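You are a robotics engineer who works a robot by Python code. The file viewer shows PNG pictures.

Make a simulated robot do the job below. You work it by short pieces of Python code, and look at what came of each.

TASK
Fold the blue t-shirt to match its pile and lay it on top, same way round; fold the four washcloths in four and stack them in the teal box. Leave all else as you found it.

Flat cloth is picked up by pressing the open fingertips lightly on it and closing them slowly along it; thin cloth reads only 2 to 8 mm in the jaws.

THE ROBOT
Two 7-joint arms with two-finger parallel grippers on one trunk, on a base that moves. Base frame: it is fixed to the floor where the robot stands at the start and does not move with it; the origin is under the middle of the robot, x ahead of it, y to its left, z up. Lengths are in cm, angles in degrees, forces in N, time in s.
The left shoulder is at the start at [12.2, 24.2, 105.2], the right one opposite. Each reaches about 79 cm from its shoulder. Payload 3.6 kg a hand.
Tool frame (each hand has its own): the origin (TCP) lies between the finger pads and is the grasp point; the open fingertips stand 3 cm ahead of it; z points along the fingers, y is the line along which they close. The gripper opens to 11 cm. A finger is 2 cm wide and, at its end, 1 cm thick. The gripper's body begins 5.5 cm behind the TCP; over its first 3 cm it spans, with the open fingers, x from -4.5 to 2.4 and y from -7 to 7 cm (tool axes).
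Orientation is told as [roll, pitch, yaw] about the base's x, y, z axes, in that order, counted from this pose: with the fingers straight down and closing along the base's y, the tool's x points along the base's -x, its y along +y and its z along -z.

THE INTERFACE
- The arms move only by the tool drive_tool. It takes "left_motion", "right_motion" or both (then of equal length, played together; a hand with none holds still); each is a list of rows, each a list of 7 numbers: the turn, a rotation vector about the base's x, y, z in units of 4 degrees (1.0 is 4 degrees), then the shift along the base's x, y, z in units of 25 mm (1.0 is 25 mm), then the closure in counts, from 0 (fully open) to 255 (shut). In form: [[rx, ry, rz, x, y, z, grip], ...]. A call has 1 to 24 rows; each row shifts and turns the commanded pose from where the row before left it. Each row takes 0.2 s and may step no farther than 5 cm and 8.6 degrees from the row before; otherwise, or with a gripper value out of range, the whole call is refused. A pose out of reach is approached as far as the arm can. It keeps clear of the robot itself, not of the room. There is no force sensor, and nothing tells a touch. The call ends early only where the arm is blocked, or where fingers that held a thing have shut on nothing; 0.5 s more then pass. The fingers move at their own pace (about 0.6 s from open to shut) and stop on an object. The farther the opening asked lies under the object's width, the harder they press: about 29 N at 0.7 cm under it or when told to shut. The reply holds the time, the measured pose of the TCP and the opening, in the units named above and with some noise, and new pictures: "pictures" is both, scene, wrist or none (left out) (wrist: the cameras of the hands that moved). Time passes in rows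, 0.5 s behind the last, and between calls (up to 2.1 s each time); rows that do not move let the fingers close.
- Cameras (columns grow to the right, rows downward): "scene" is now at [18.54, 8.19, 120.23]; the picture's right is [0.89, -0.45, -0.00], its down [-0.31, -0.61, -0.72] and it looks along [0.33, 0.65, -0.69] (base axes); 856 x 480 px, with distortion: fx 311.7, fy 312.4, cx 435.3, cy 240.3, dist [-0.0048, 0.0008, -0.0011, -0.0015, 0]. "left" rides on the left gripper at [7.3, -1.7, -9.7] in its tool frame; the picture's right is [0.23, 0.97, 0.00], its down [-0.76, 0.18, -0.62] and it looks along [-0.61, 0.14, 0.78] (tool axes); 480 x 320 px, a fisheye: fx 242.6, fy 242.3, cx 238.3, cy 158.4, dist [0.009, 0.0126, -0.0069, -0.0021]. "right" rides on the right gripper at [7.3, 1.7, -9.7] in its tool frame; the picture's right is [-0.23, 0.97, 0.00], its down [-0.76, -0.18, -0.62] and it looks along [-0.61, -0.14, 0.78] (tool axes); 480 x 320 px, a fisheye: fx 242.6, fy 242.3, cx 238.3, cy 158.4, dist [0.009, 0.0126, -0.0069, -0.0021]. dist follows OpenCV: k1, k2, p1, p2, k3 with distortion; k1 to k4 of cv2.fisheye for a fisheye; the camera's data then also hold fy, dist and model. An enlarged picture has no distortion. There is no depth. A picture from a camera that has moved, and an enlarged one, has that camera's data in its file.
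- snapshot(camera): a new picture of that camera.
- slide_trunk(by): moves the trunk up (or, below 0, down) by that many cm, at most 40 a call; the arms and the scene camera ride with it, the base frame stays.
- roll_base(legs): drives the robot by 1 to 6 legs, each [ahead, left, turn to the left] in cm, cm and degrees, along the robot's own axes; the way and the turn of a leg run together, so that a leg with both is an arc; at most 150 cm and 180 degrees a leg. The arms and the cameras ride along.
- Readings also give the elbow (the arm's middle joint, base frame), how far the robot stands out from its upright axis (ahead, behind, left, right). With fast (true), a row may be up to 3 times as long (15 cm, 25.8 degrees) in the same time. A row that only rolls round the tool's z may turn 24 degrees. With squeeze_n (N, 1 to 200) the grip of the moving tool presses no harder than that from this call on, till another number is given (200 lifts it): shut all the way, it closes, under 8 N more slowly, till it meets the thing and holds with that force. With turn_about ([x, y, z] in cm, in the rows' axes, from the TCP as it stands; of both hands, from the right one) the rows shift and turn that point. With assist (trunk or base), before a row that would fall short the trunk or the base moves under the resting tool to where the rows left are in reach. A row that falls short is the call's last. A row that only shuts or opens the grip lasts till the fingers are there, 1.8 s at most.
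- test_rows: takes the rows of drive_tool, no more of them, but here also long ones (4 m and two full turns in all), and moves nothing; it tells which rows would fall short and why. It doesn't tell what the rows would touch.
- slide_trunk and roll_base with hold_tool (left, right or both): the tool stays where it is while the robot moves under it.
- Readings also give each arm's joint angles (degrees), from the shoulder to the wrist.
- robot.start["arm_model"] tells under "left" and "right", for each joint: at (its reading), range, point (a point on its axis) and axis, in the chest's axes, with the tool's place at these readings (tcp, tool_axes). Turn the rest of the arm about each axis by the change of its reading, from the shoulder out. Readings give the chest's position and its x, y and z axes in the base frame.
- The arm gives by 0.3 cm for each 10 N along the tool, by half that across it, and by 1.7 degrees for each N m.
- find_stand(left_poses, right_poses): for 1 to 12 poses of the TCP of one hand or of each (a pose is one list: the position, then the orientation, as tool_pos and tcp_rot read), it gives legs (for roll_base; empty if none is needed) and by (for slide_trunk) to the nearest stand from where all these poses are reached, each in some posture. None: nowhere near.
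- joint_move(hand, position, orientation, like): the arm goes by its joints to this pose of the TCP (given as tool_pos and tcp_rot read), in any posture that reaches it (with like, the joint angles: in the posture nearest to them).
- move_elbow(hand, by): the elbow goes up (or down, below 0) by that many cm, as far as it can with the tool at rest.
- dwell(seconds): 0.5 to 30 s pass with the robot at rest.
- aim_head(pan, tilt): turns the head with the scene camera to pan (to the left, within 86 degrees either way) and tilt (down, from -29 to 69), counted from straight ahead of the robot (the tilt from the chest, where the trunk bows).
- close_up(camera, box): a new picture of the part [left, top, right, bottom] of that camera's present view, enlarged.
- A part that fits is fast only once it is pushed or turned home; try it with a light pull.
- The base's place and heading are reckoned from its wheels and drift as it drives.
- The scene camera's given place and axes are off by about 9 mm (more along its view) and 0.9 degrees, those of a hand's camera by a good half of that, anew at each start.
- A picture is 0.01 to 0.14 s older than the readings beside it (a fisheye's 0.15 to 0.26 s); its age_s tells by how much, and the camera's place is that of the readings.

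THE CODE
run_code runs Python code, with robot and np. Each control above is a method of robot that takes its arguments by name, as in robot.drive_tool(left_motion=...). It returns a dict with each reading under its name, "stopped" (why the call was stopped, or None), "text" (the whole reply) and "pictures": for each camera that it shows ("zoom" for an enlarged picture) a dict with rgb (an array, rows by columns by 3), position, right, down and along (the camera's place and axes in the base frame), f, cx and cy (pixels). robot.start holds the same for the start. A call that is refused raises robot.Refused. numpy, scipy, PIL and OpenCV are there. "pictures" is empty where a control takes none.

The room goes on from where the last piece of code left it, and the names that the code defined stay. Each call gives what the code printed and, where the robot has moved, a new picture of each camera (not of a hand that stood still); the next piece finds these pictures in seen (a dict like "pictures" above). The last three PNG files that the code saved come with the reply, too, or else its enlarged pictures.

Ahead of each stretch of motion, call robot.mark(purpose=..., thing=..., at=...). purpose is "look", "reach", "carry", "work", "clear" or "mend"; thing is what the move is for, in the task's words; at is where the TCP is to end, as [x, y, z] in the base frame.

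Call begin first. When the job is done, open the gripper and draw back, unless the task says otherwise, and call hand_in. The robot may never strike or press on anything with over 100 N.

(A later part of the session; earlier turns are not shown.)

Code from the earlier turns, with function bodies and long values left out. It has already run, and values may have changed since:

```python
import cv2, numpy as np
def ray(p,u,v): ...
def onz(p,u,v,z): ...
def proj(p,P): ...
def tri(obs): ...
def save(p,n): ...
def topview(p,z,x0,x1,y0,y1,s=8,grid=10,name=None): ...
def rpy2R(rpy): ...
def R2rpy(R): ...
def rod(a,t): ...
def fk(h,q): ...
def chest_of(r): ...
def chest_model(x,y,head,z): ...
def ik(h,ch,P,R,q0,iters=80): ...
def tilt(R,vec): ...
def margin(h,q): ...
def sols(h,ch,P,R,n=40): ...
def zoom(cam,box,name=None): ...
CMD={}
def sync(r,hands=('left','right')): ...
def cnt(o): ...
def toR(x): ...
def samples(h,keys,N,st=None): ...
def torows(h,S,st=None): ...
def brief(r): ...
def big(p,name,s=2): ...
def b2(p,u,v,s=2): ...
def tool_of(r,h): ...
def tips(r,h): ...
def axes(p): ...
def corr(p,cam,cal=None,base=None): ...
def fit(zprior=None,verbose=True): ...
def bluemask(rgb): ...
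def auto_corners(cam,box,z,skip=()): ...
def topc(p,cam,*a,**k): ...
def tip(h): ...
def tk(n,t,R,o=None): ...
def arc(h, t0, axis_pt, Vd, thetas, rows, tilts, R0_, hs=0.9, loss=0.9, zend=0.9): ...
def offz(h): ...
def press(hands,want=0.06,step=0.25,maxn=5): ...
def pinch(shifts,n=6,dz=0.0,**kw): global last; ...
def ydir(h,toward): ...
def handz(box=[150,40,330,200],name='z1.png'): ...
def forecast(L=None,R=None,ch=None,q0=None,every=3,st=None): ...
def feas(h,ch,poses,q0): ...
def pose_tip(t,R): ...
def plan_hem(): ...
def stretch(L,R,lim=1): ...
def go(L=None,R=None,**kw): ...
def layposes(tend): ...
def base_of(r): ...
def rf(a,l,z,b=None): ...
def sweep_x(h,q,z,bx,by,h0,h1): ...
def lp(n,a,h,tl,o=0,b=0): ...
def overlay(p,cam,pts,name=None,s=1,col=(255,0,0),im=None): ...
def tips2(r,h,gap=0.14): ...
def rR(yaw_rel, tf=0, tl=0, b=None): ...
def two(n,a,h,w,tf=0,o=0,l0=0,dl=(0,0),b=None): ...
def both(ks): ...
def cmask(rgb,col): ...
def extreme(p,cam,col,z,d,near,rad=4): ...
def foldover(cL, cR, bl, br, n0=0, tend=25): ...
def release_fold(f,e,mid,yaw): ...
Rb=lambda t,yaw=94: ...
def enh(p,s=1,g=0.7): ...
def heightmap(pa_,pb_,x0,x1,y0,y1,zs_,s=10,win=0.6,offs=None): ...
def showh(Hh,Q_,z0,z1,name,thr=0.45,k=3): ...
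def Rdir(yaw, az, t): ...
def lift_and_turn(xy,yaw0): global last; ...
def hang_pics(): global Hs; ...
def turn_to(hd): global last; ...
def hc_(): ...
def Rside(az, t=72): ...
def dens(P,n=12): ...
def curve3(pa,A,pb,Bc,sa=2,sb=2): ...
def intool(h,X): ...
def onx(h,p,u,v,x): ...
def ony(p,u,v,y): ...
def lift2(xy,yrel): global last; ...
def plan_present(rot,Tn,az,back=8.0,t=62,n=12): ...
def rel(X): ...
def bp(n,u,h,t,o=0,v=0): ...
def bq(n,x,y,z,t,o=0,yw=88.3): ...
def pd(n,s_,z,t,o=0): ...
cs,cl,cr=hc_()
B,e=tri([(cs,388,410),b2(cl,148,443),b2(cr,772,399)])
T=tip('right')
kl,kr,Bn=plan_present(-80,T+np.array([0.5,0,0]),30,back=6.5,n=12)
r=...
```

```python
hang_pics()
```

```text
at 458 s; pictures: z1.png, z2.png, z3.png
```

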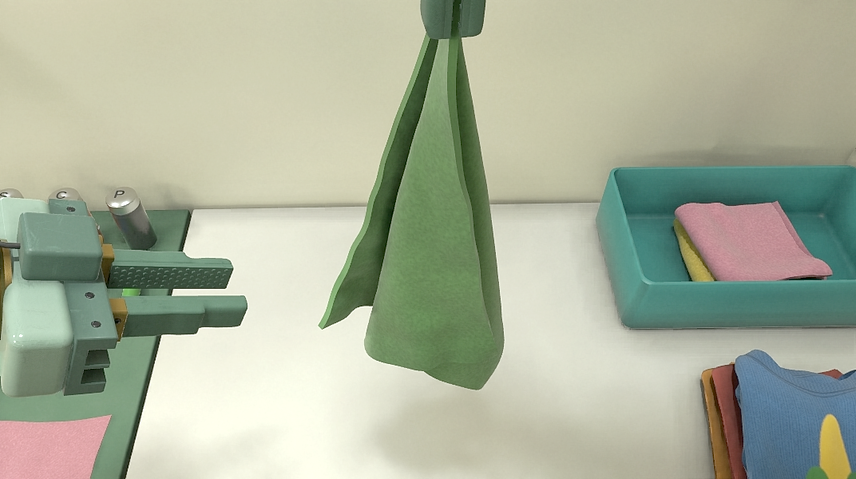

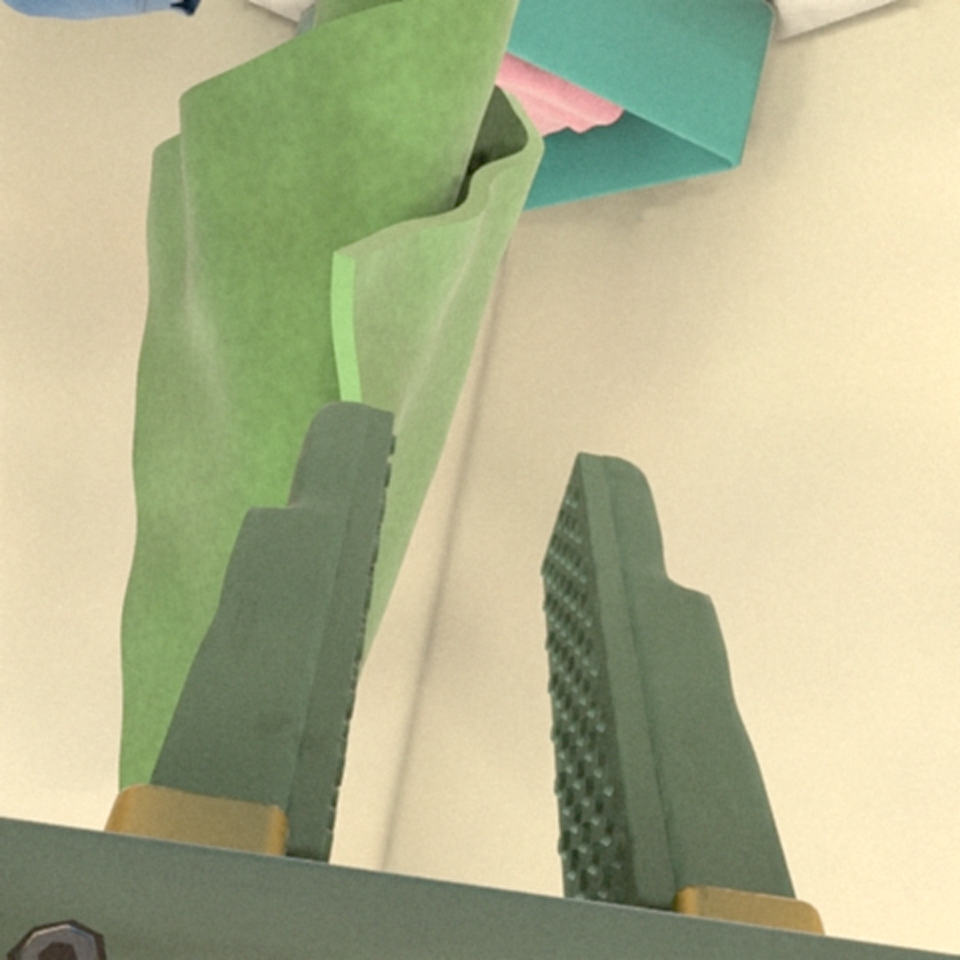

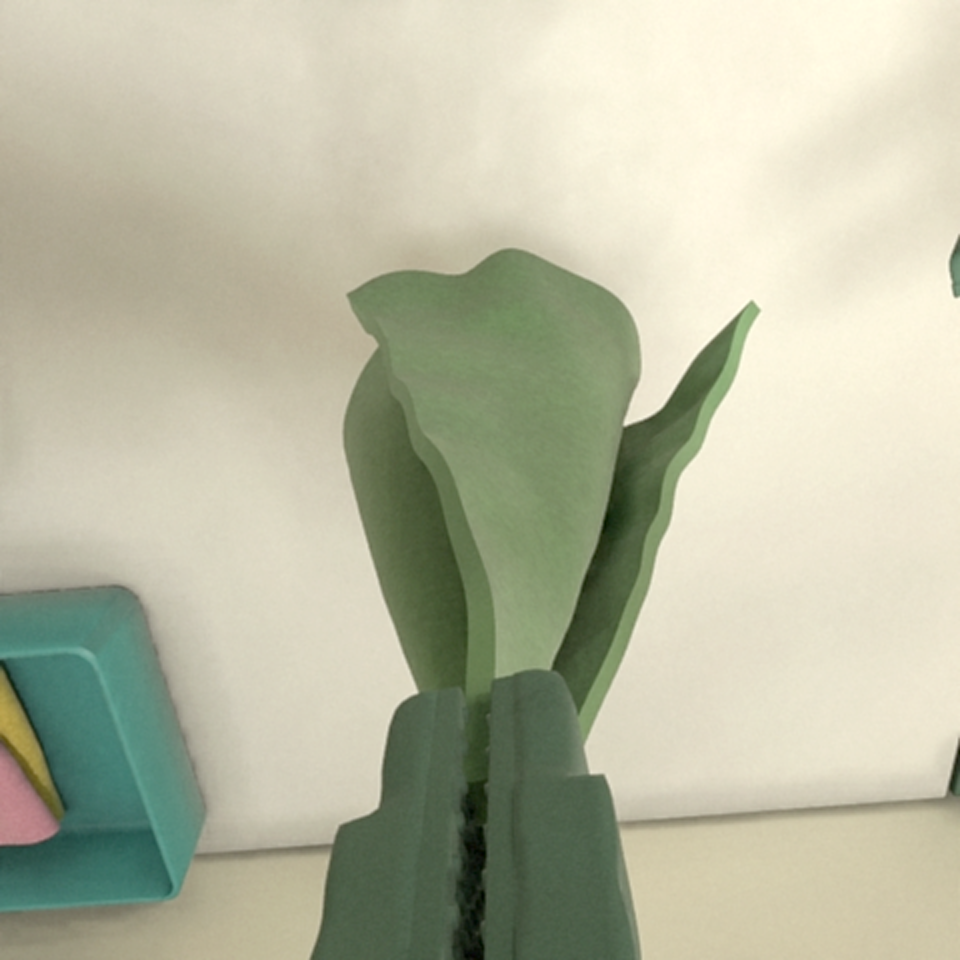

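```python
cs,cl,cr=hc_()
B,e=tri([(cs,321,327),b2(cl,344,252),b2(cr,756,305)]); print(B,e,intool('left',B))
Lw=curve3(cl,[(400,228),(455,212),(485,180)],cr,[(753,302),(700,355),(665,405),(625,428)])
U=curve3(cl,[(343,320),(349,390)],cr,[(756,305),(735,360),(710,410),(690,450),(668,490)])
hang_pics()
```

```text
[  4.14  87.9  106.98] [0.49, 0.22, 0.4] [ 0.99 -2.82  9.27]
(400, 228) [  6.   90.1 106. ] 0.01 15
(455, 212) [  7.8  92.3 104.9] 0.05 36
(485, 180) [  7.4  92.5 104. ] 0.19 34
(343, 320) [  4.9  88.6 108.2] 0.01 6
(349, 390) [  5.5  89.3 109.5] 0.01 14
at 459 s; pictures: z1.png, z2.png, z3.png
```

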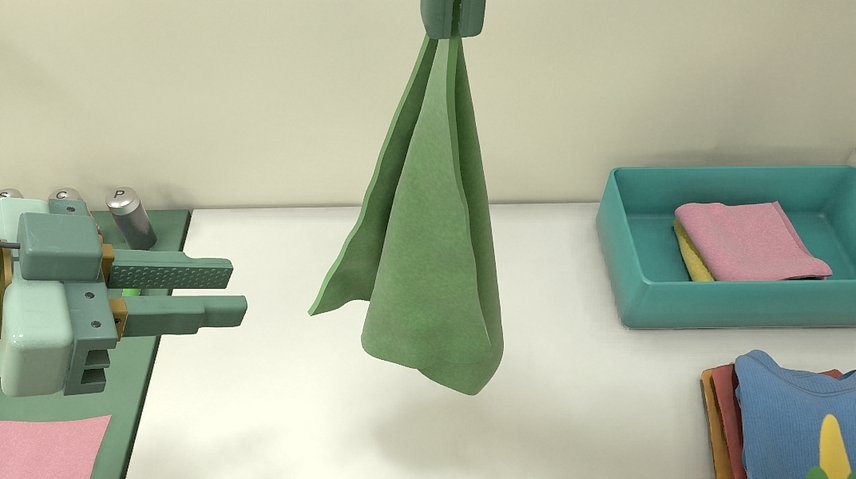

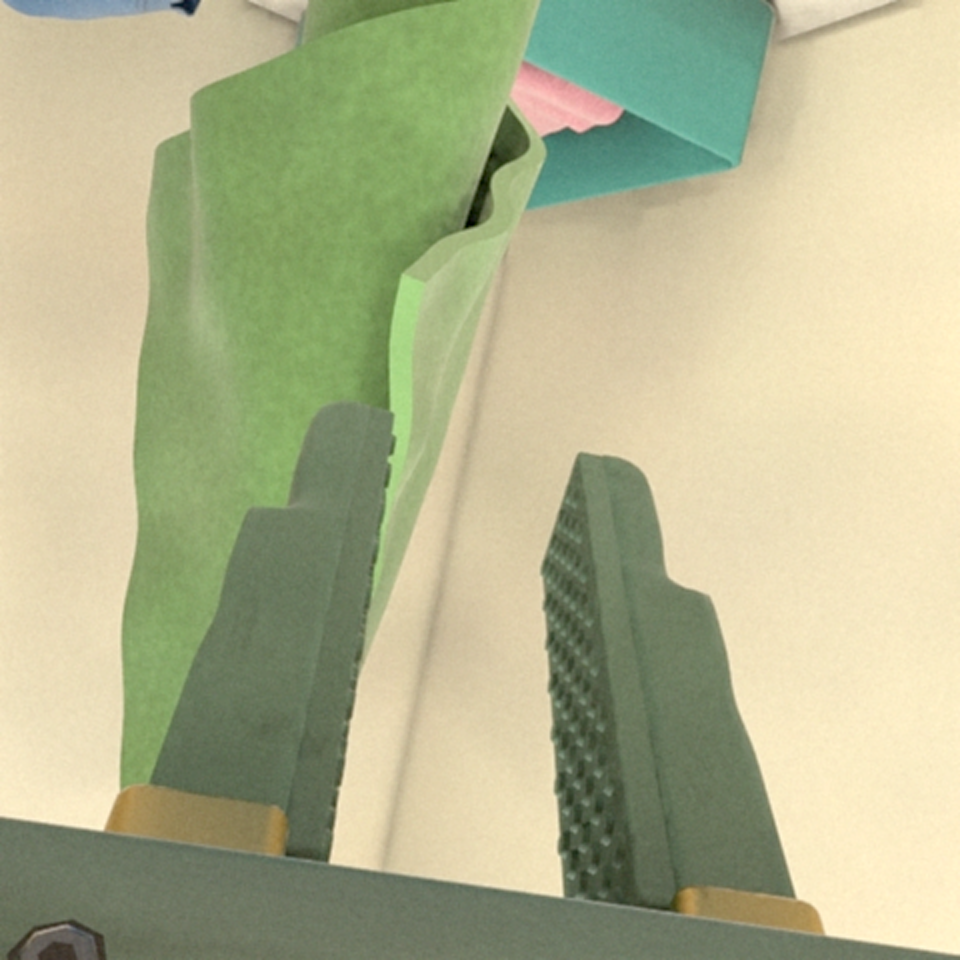

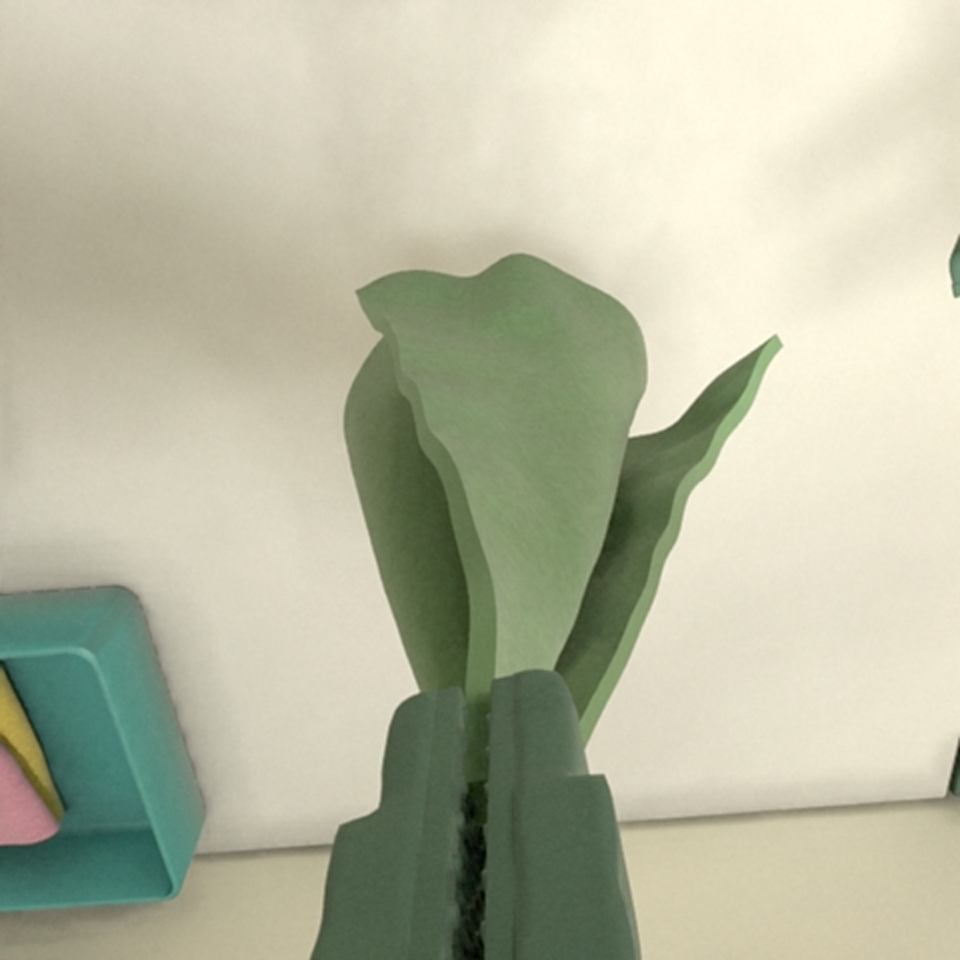

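```python
cs,cl,cr=hc_()
B,e=tri([(cs,310,315),b2(cl,413,277),b2(cr,780,340)]); print(B,e,intool('left',B))
```

```text
[  3.25  88.82 107.15] [0.54, 0.29, 0.43] [ 0.98 -1.58  8.92]
at 459 s; pictures: none, as the robot has not moved
```

```python
hang_pics()
```

```text
at 459 s; pictures: z1.png, z2.png, z3.png
```

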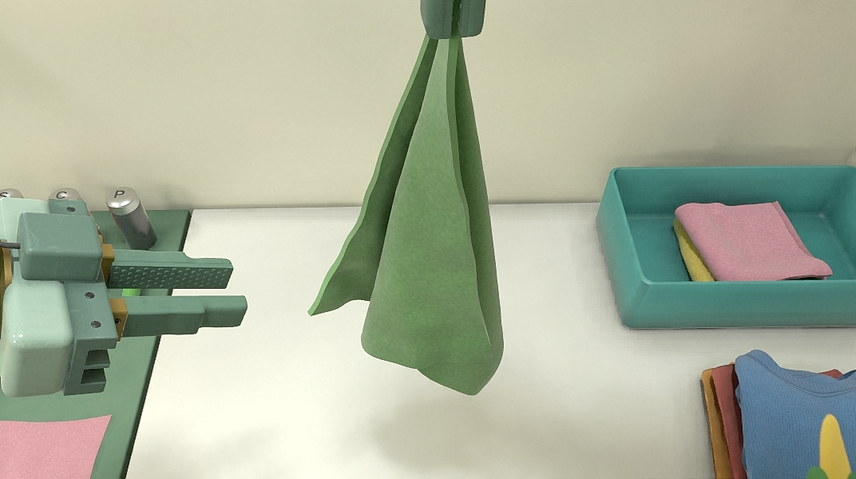

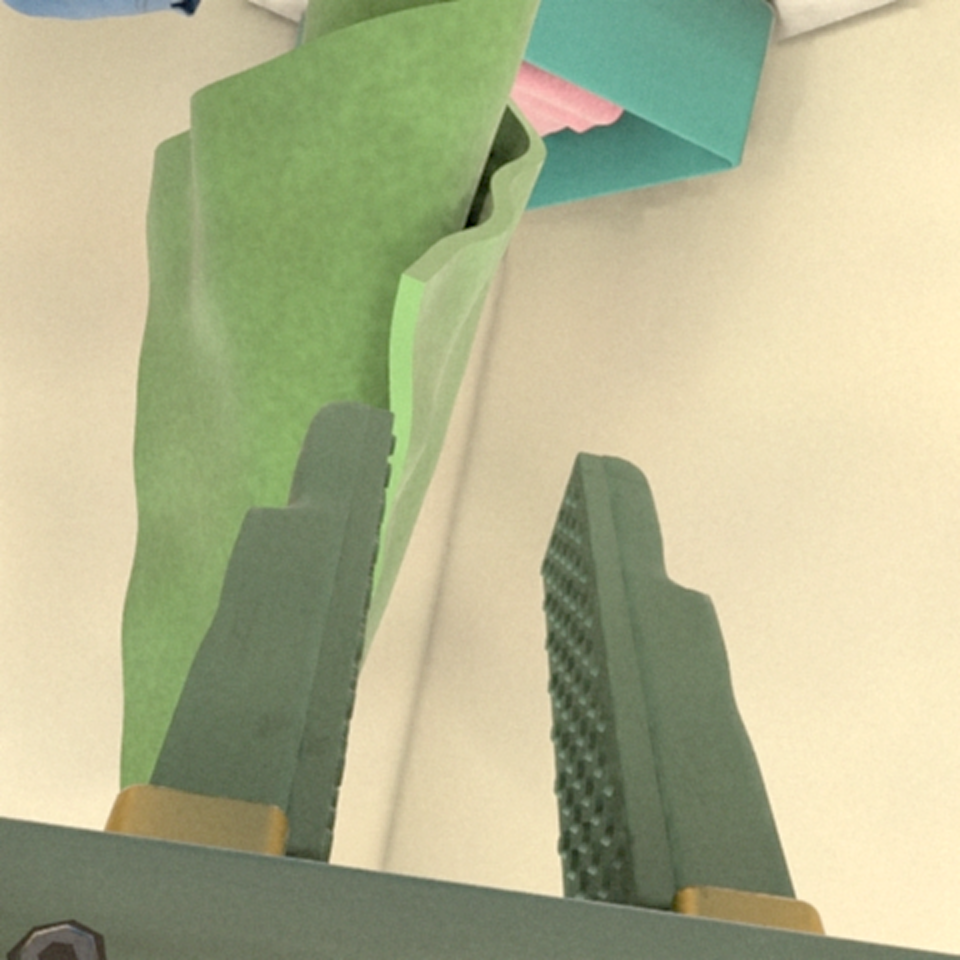

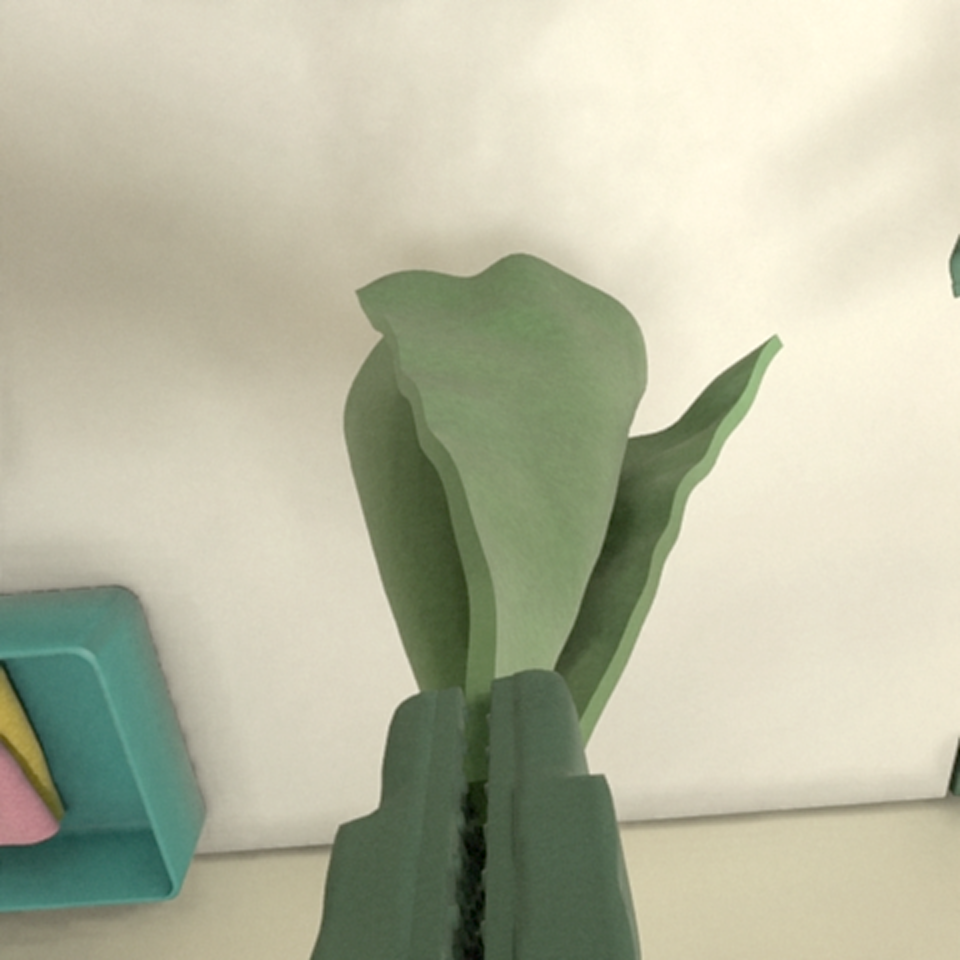

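```python
Rg=Rside(34,62); d=Rg[:,2]; n_=-Rg[:,0]
tg=B+2.0*d+0.95*n_+0.2*Rg[:,1]
robot.mark(purpose='mend',thing='green washcloth',at=[float(v) for v in tg-3*d])
r=go([tk(5,tg-3.8*d,Rg,2.8)],None)
hang_pics()
```

```text
t 459.8 stopped None
  left [-0.08, 86.81, 110.25] [-0.1, -62.0, 34.2] open 2.69 off [-0.07 -0.06  0.01] 0.1 q [47, 61, -64, 137, 57, -38, 28] elb [-39, 63, 119]
  right [11.99, 89.84, 131.01] [-0.2, -0.1, 103.7] open 0.29 off [-0.01  0.04  0.01] 0.3 q [138, 13, -110, 92, 164, -100, 89] elb [39, 79, 151]
at 460 s; pictures: scene, left, z1.png, z2.png, z3.png
```

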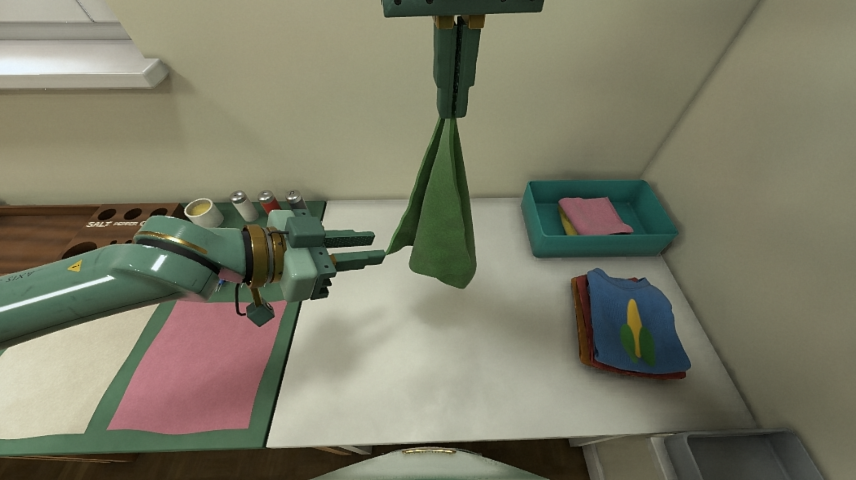

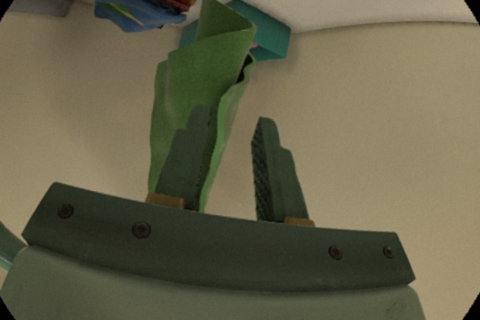

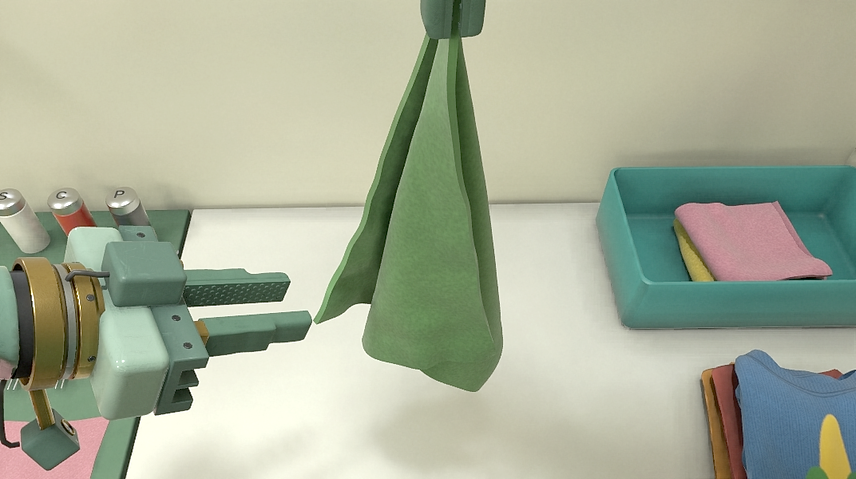

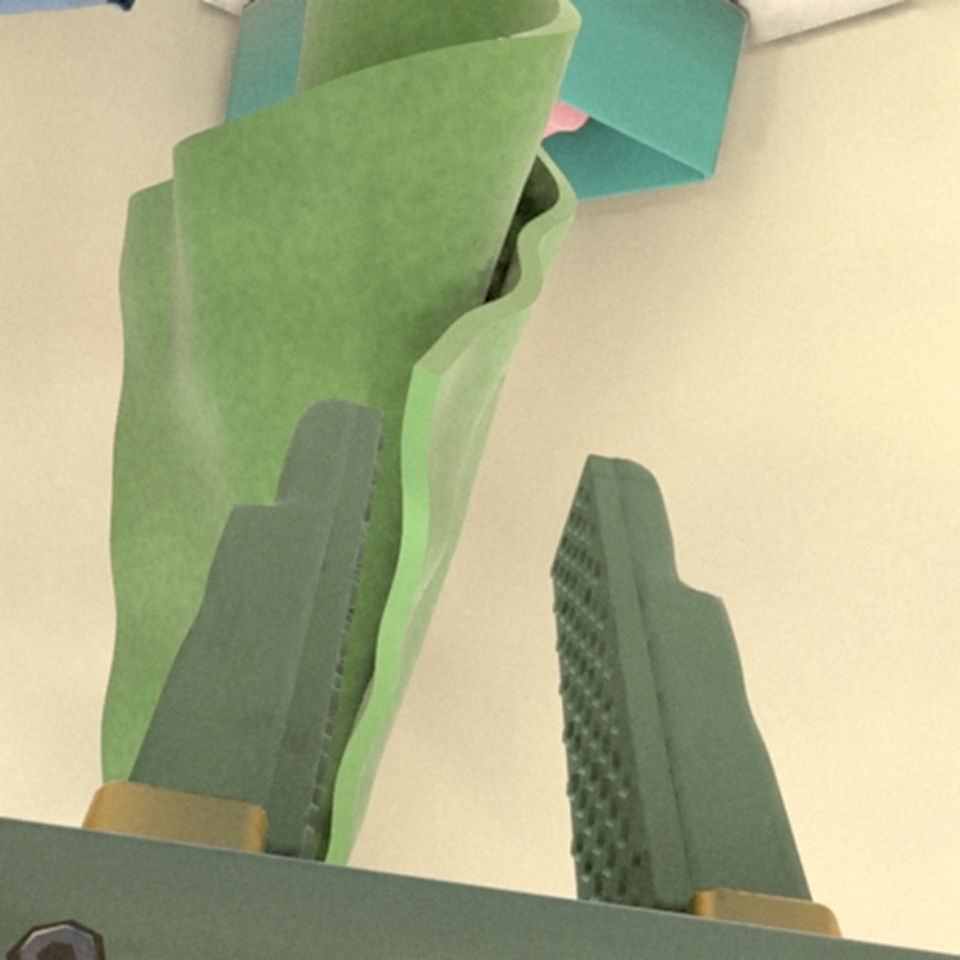

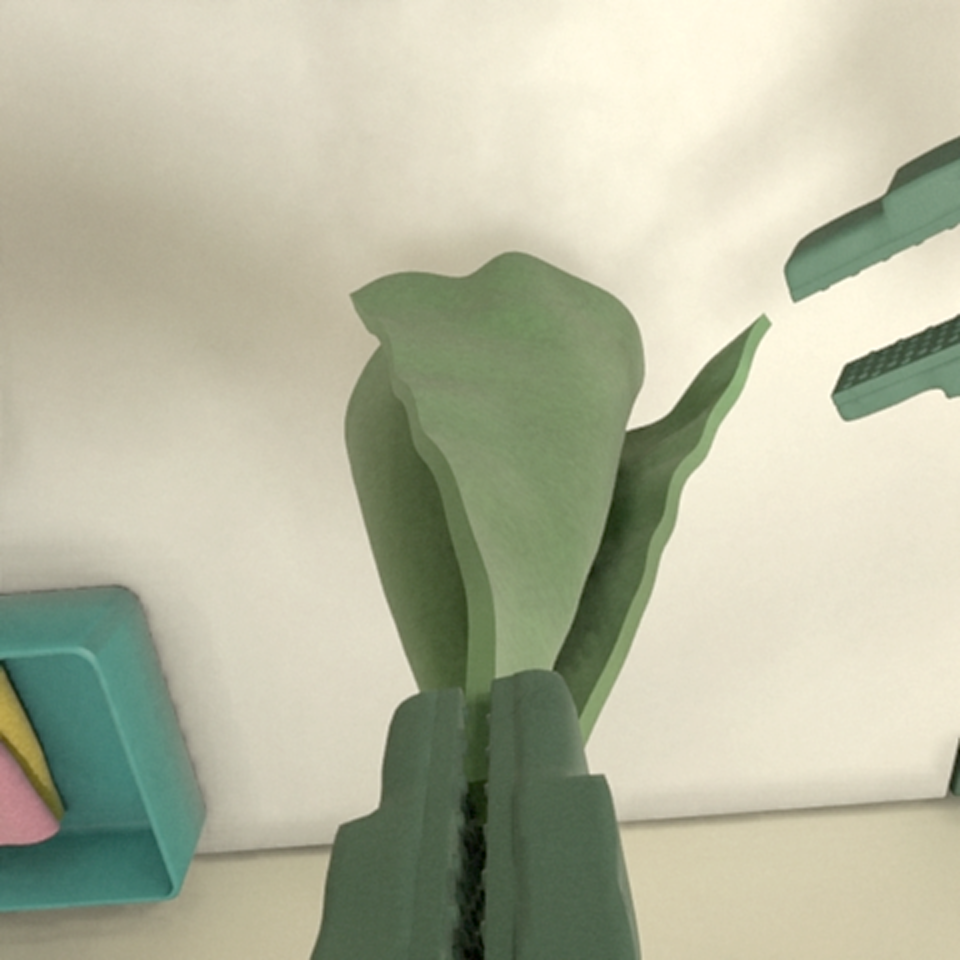

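```python
cs,cl,cr=hc_()
B,e=tri([b2(cl,426,369),b2(cr,768,318)]); bt=intool('left',B); print(B,e,bt)
print(tri([(cs,316,322),b2(cl,426,369)]))
if abs(bt[0]-0.95)<0.7 and abs(bt[2]-4.8)<0.7:
    Rl=CMD['left']['R']; sh=Rl@np.array([(bt[0]-0.95)*0.7,-0.5,bt[2]-1.0])
    r=go([(4,CMD['left']['p']+sh,Rl,2.7)],None)
    hang_pics()
```

```text
[  4.07  88.47 107.2 ] [0.02, 0.02] [ 0.65 -0.96  5.29]
(array([  3.43,  87.88, 107.18]), [0.16, 0.16])
t 461.2 stopped None
  left [3.43, 88.54, 108.33] [-0.4, -62.0, 34.4] open 2.69 off [-0.06 -0.08 -0.08] 0.2 q [46, 52, -65, 132, 53, -43, 31] elb [-36, 66, 115]
  right [11.98, 89.83, 131.02] [-0.2, -0.1, 103.7] open 0.29 off [-0.02  0.03  0.02] 0.3 q [138, 13, -110, 92, 164, -100, 89] elb [39, 79, 151]
at 461 s; pictures: scene, left, z1.png, z2.png, z3.png
```

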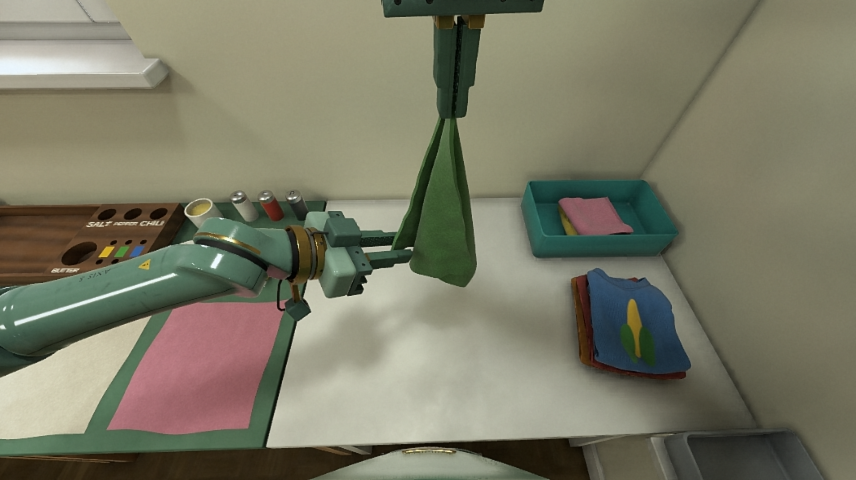

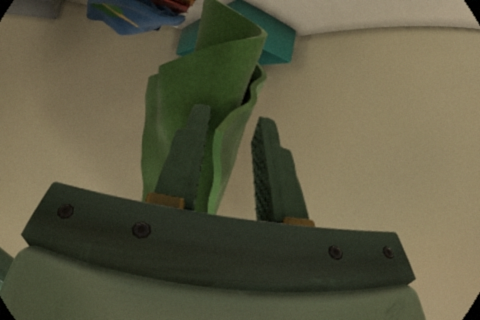

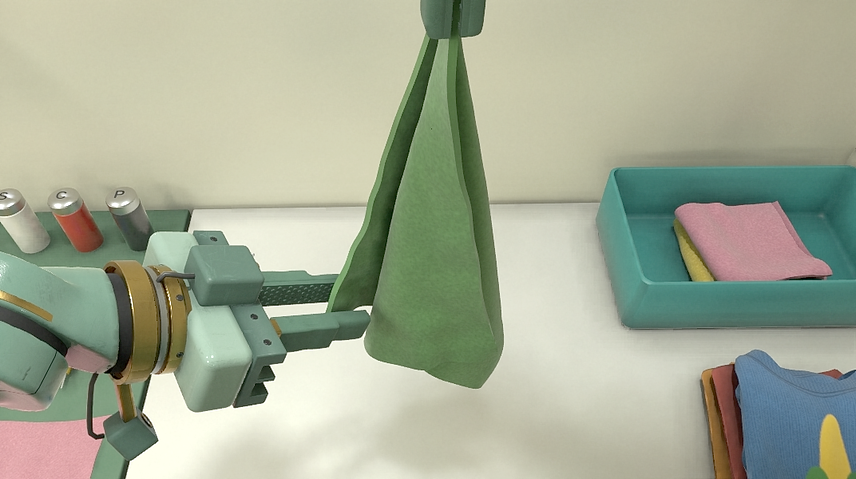

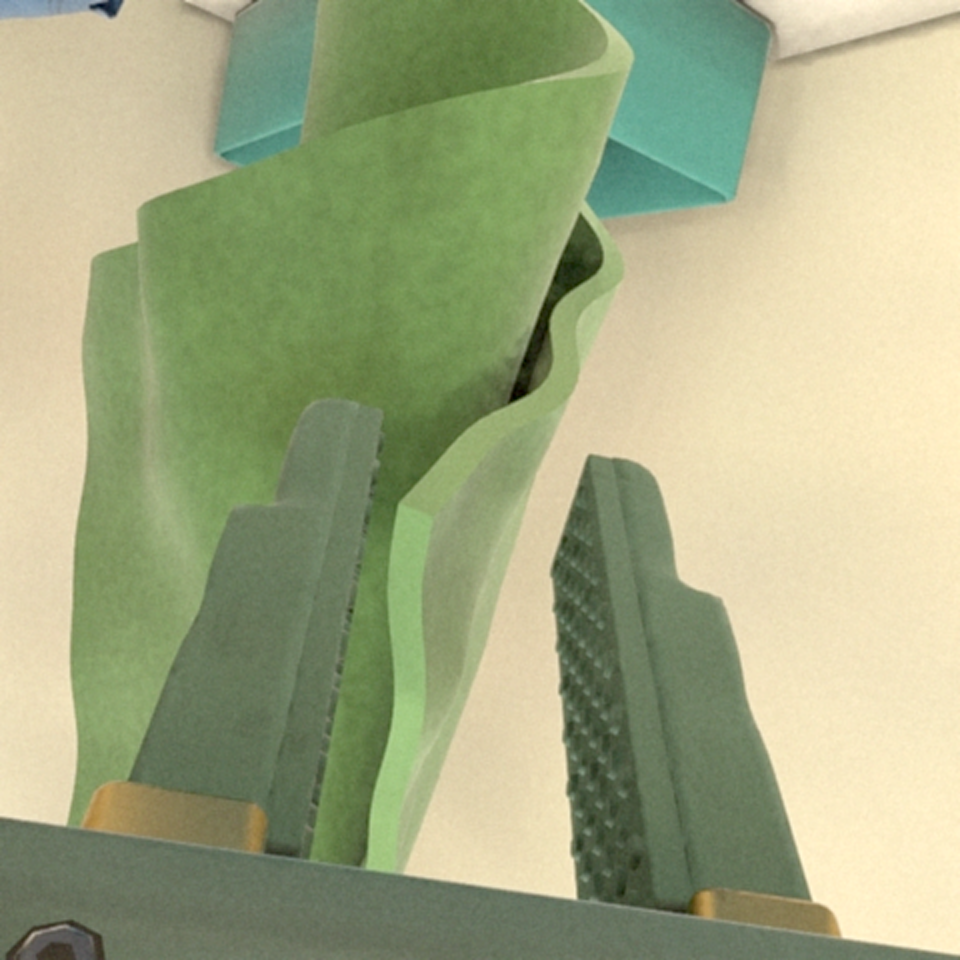

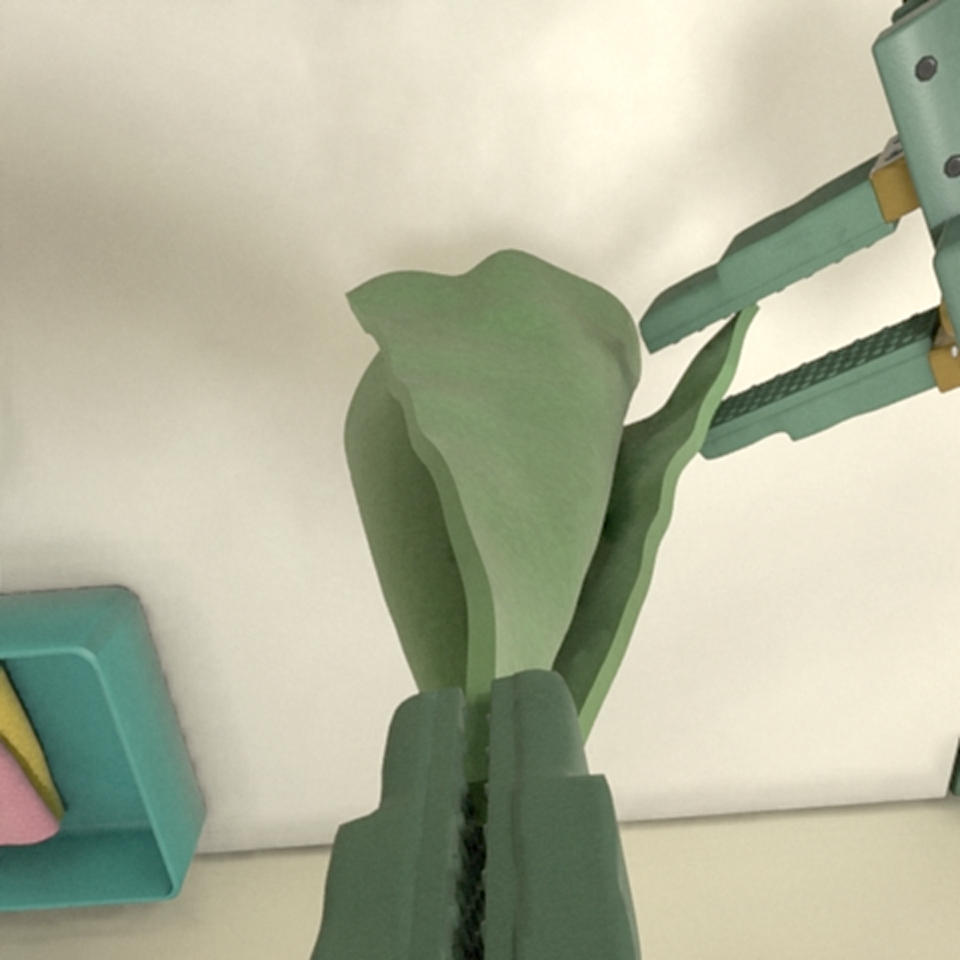

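```python
r=pinch({'left':[0,0,0]},n=3)
if 0.15<r['left_opening']<0.45:
    kl=[tk(7,[0.8,93.2,108],Rdir(18,20,32),0),tk(14,rf(48,11,110),rR(-90),0)]
    kr=[tk(7,[16.5,94,120.5],rR(50),0),tk(14,rf(48,-11,110),rR(90),0)]
    q=forecast(kl,kr,every=7)
    SL=samples('left',kl,14); SR=samples('right',kr,14)
    dist=np.linalg.norm((SL[0]+3*SL[1][:,:,2])-(SR[0]+3*SR[1][:,:,2]),axis=1); print(np.round(dist,1))
    t_=go(kl,kr,test=True); print(t_['text'][:200])
    if dist.max()<24 and 'short' not in t_['text']:
        robot.mark(purpose='work',thing='green washcloth',at=[float(v) for v in kl[-1][1]])
        r=go(kl,kr)
        a=zoom('left',[140,40,360,240]); b=zoom('right',[120,40,340,240]); s_=zoom('scene',[280,120,600,330])
        save(enh(a,2),'z2.png'); save(enh(b,2),'z3.png'); save(enh(s_,2),'z1.png')
```

```text
t 463.2 stopped None
  left [3.35, 88.51, 108.4] [0.4, -62.2, 33.7] open 0.29 off [-0.14 -0.11 -0.01] 0.3 q [46, 52, -65, 132, 52, -42, 31] elb [-36, 66, 115]
  right [11.98, 89.84, 131.01] [-0.2, -0.1, 103.7] open 0.29 off [-0.02  0.04  0.01] 0.3 q [138, 13, -110, 92, 164, -100, 89] elb [39, 79, 151]
left 7 [ 78  46 -78 115 106 -75  11] err 0.0 elbow [-34.  74. 125.]
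left 14 [  97   28  -91   93  128 -110   10] err 0.0 elbow [-26.  80. 132.]
left elbow max x -26.2 min z 116.3
right 7 [ 118   23 -100   96  146 -107   55] err 0.0 elbow [ 44.  84. 142.]
right 14 [  97   27  -92   92  128 -109   11] err 0.0 elbow [ 45.  86. 132.]
right elbow max x 45.5 min z 132.0
[21.8 21.5 21.  20.5 20.3 20.2 20.1 20.  19.9 20.1 20.5 21.1 21.7 22. ]
left max step 1.18 max turn 5.8
right max step 2.24 max turn 6.6
every row is in reach
every row is in reach
t 466.5 stopped None
  left [-2.56, 96.82, 113.06] [0.1, -0.1, 3.9] open 0.29 off [-0.14 -0.05  0.06] 0.1 q [97, 28, -91, 93, 128, -109, 10] elb [-26, 80, 132]
  right [19.6, 98.33, 113.06] [0.0, -0.2, -176.1] open 0.29 off [ 0.07 -0.04  0.06] 0.2 q [100, 27, -95, 93, 129, -106, 9] elb [46, 85, 133]
at 467 s; pictures: scene, right, left, z2.png, z3.png, z1.png
```

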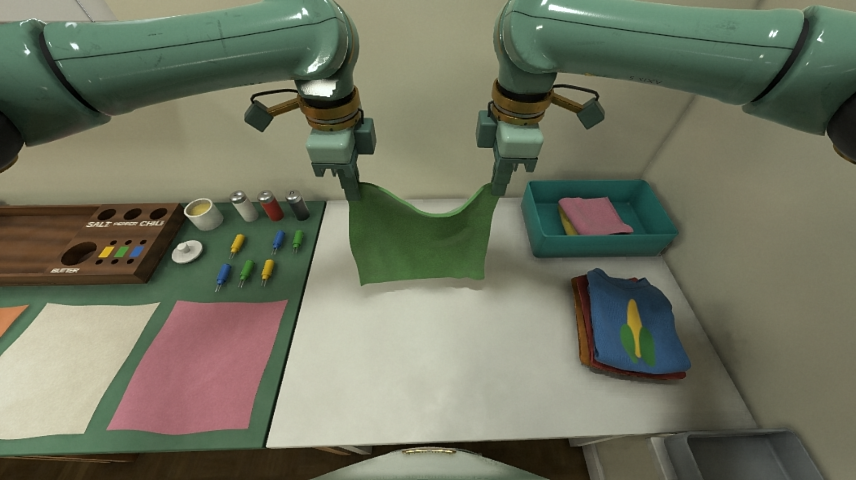

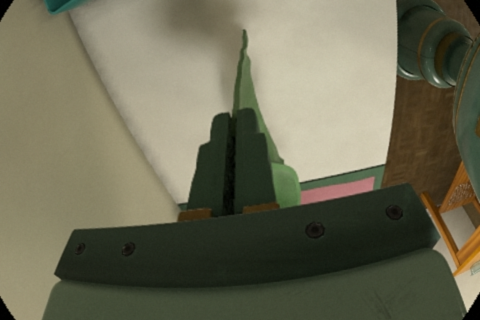

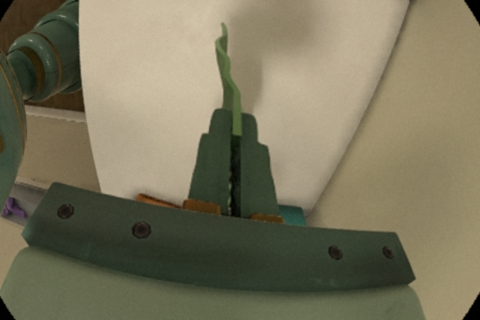

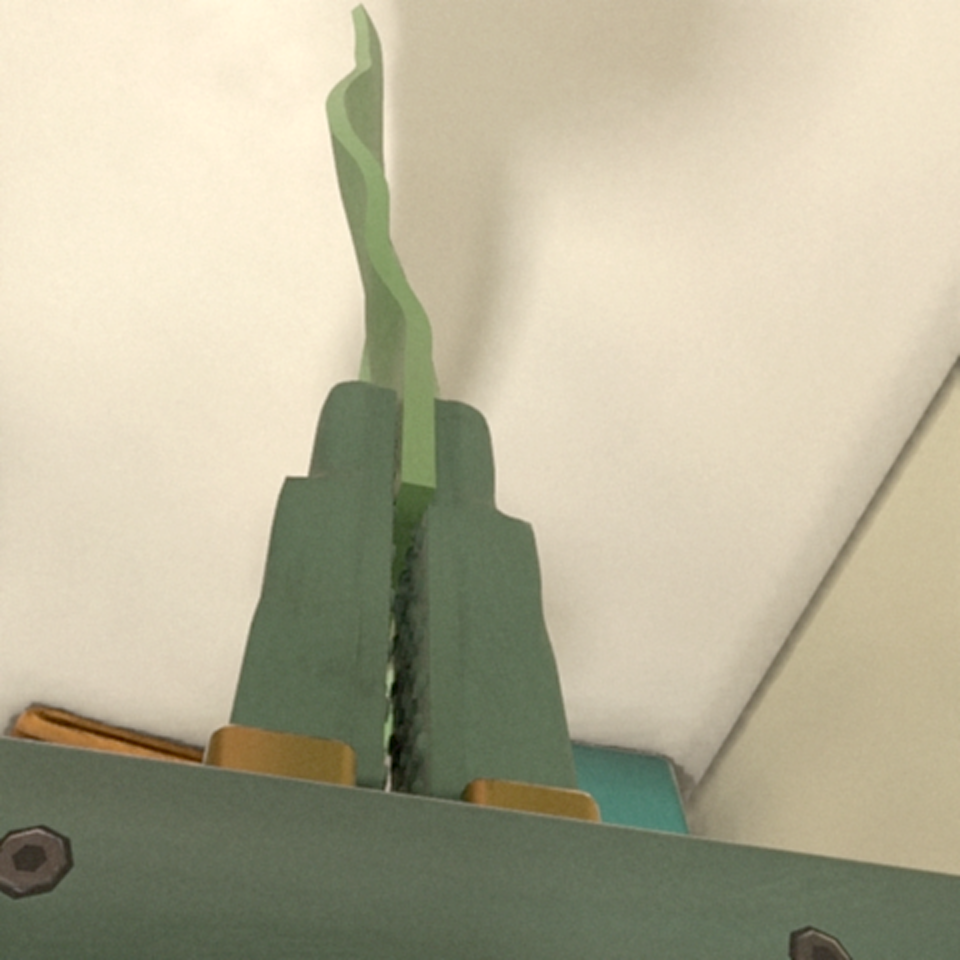

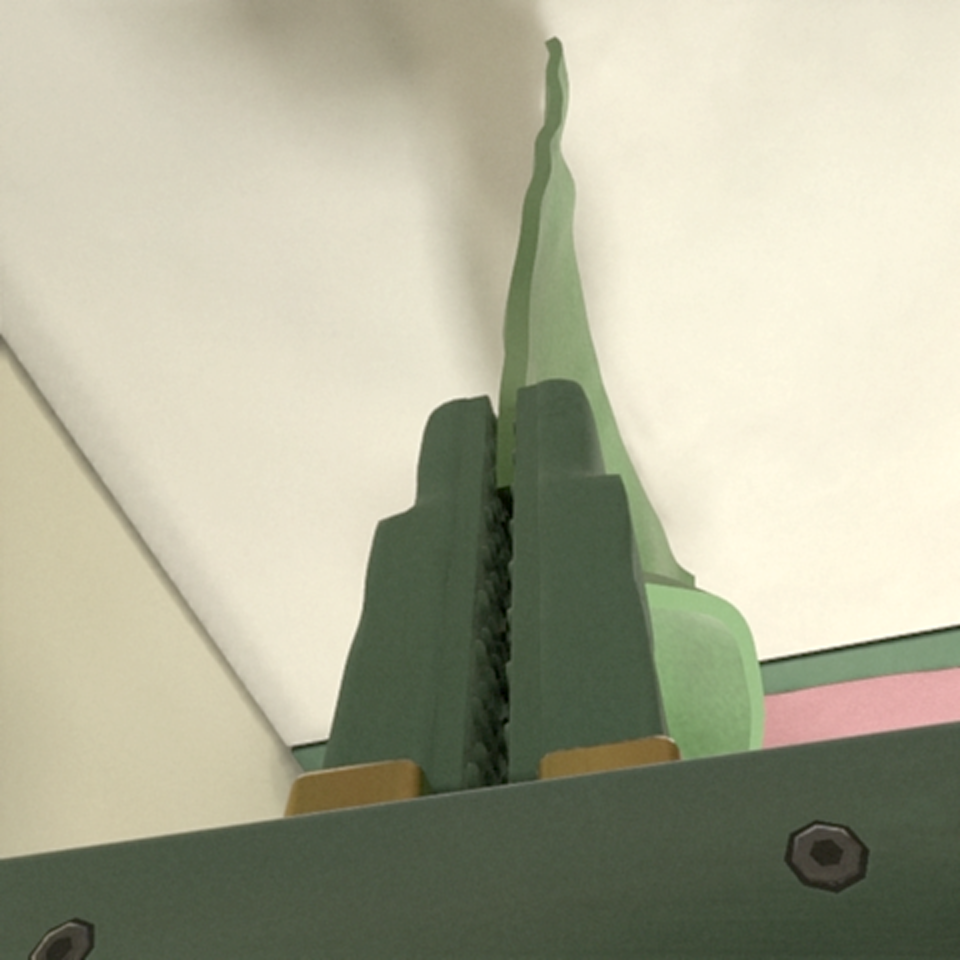

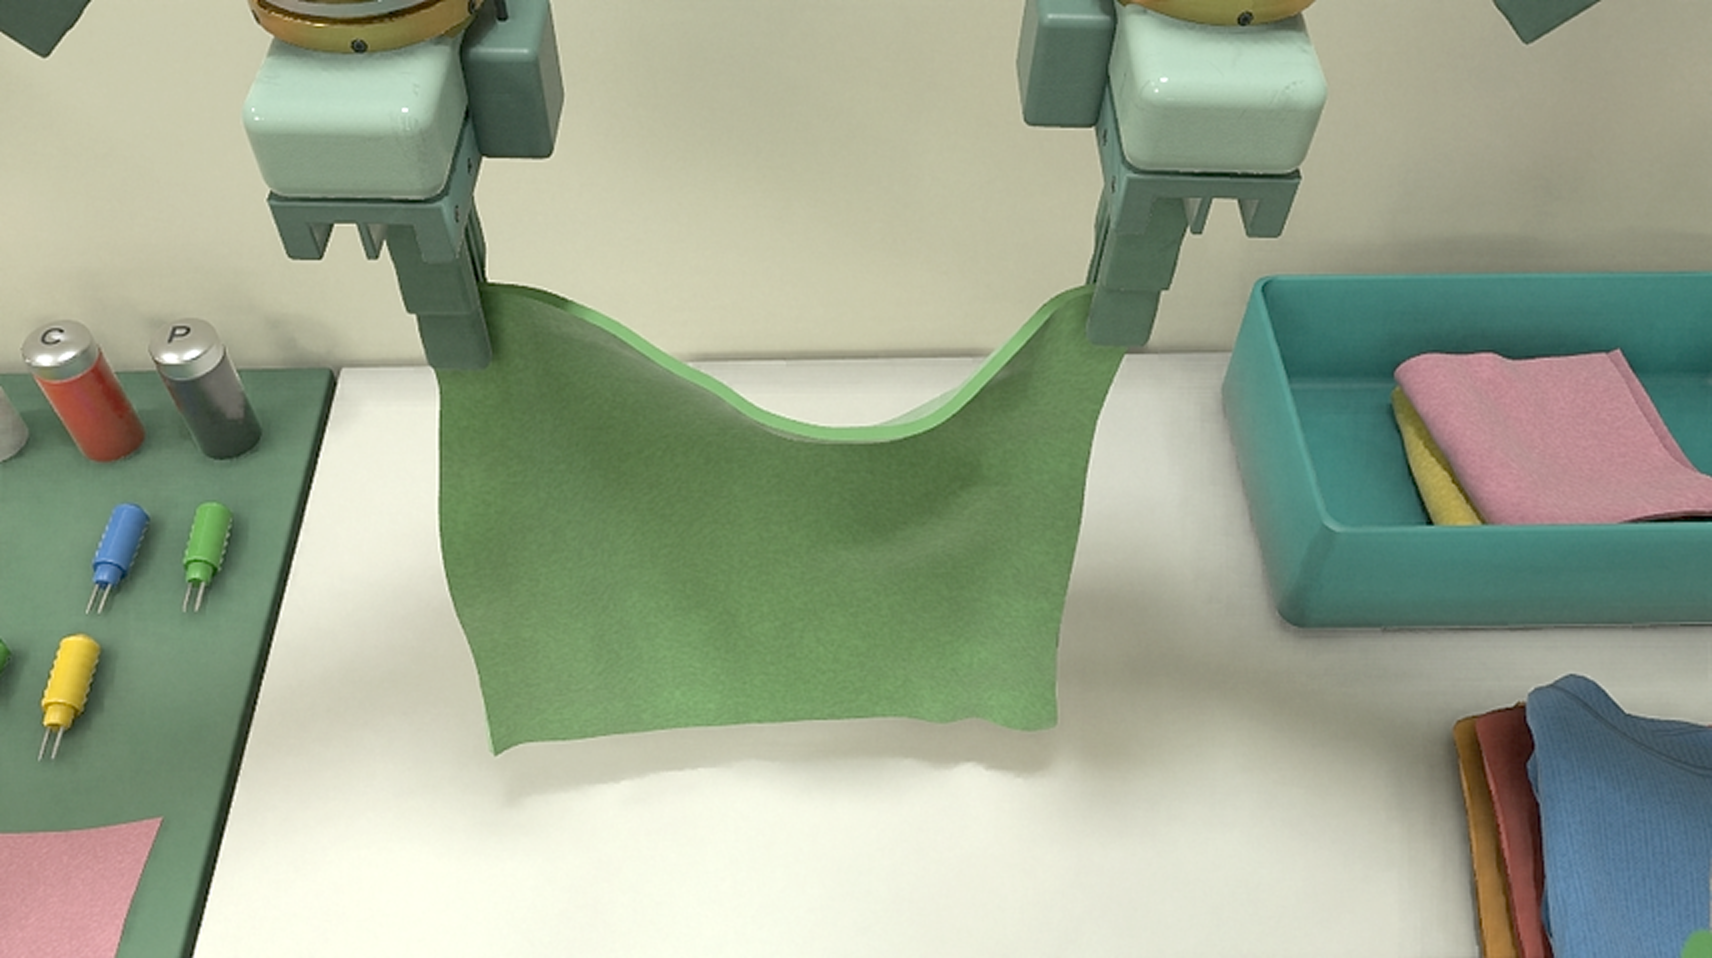

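```python
ca,cb=corr(a,'left'),corr(b,'right')
for x in (0.7,1.0,1.3): print(x,onx('left',*b2(ca,418,486),x),onx('right',*b2(cb,504,489),x))
w=25.1
kl,kr=both([two(9,38,28.5,w),two(11,40.5,25.3,w),two(14,46.5,20,w),two(17,53,15,w),two(20,57.5,11.5,w)])
q=forecast(kl,kr,every=5)
t_=go(kl,kr,test=True); print(t_['text'][:200])
```

```text
0.7 [0.7  0.16 0.88] [ 0.7  -0.01  0.67]
1.0 [1.   0.1  0.39] [1.   0.08 0.22]
1.3 [ 1.3   0.04 -0.1 ] [ 1.3   0.17 -0.22]
left 5 [  98   34  -93  109  127 -107   19] err 0.0 elbow [-29.  79. 132.]
left 10 [  96   37  -94  117  123 -105   23] err 0.0 elbow [-31.  78. 131.]
left 15 [ 82  28 -92  89 111 -99   2] err 0.0 elbow [-26.  80. 125.]
left 20 [ 75  12 -88  50 105 -92 -24] err 0.0 elbow [-18.  82. 121.]
left elbow max x -18.1 min z 120.7
right 5 [ 101   33  -97  108  127 -103   17] err 0.0 elbow [ 48.  84. 134.]
right 10 [  99   36  -98  117  122 -101   22] err 0.0 elbow [ 50.  84. 132.]
right 15 [ 85  27 -96  88 111 -96   1] err 0.0 elbow [ 46.  85. 126.]
right 20 [ 77  11 -92  49 107 -90 -25] err 0.0 elbow [ 37.  86. 121.]
right elbow max x 50.1 min z 121.2
left max step 2.85 max turn 0.0
right max step 2.85 max turn 0.0
every row is in reach
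every row is in reach
at 469 s; pictures: scene
```

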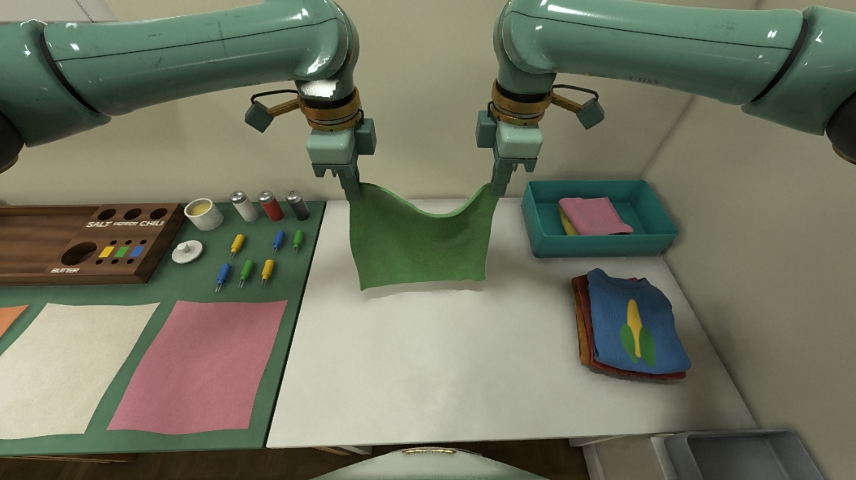

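```python
w=25.1
kl,kr=both([two(9,35.5,28.5,w),two(11,38,25.3,w),two(14,44,20,w),two(17,50.5,15,w),two(20,55,11.5,w)])
robot.mark(purpose='work',thing='green washcloth',at=[float(v) for v in kl[-1][1]])
r=go(kl,kr)
a=zoom('left',[40,20,260,240]); b=zoom('right',[220,20,440,240]); s_=zoom('scene',[300,190,560,370])
save(enh(a,2),'z2.png'); save(enh(b,2),'z3.png'); save(enh(s_,2),'z1.png')
```

```text
t 473.0 stopped None
  left [-4.45, 103.64, 94.7] [-0.2, -0.2, 3.9] open 0.29 off [-0.01 -0.11 -0.1 ] 0.3 q [76, 18, -90, 62, 105, -92, -17] elb [-21, 81, 121]
  right [20.62, 105.42, 94.37] [0.2, -0.3, -175.8] open 0.29 off [ 0.02 -0.04 -0.03] 0.5 q [76, 17, -93, 61, 106, -90, -18] elb [40, 85, 121]
at 473 s; pictures: scene, right, left, z2.png, z3.png, z1.png
```

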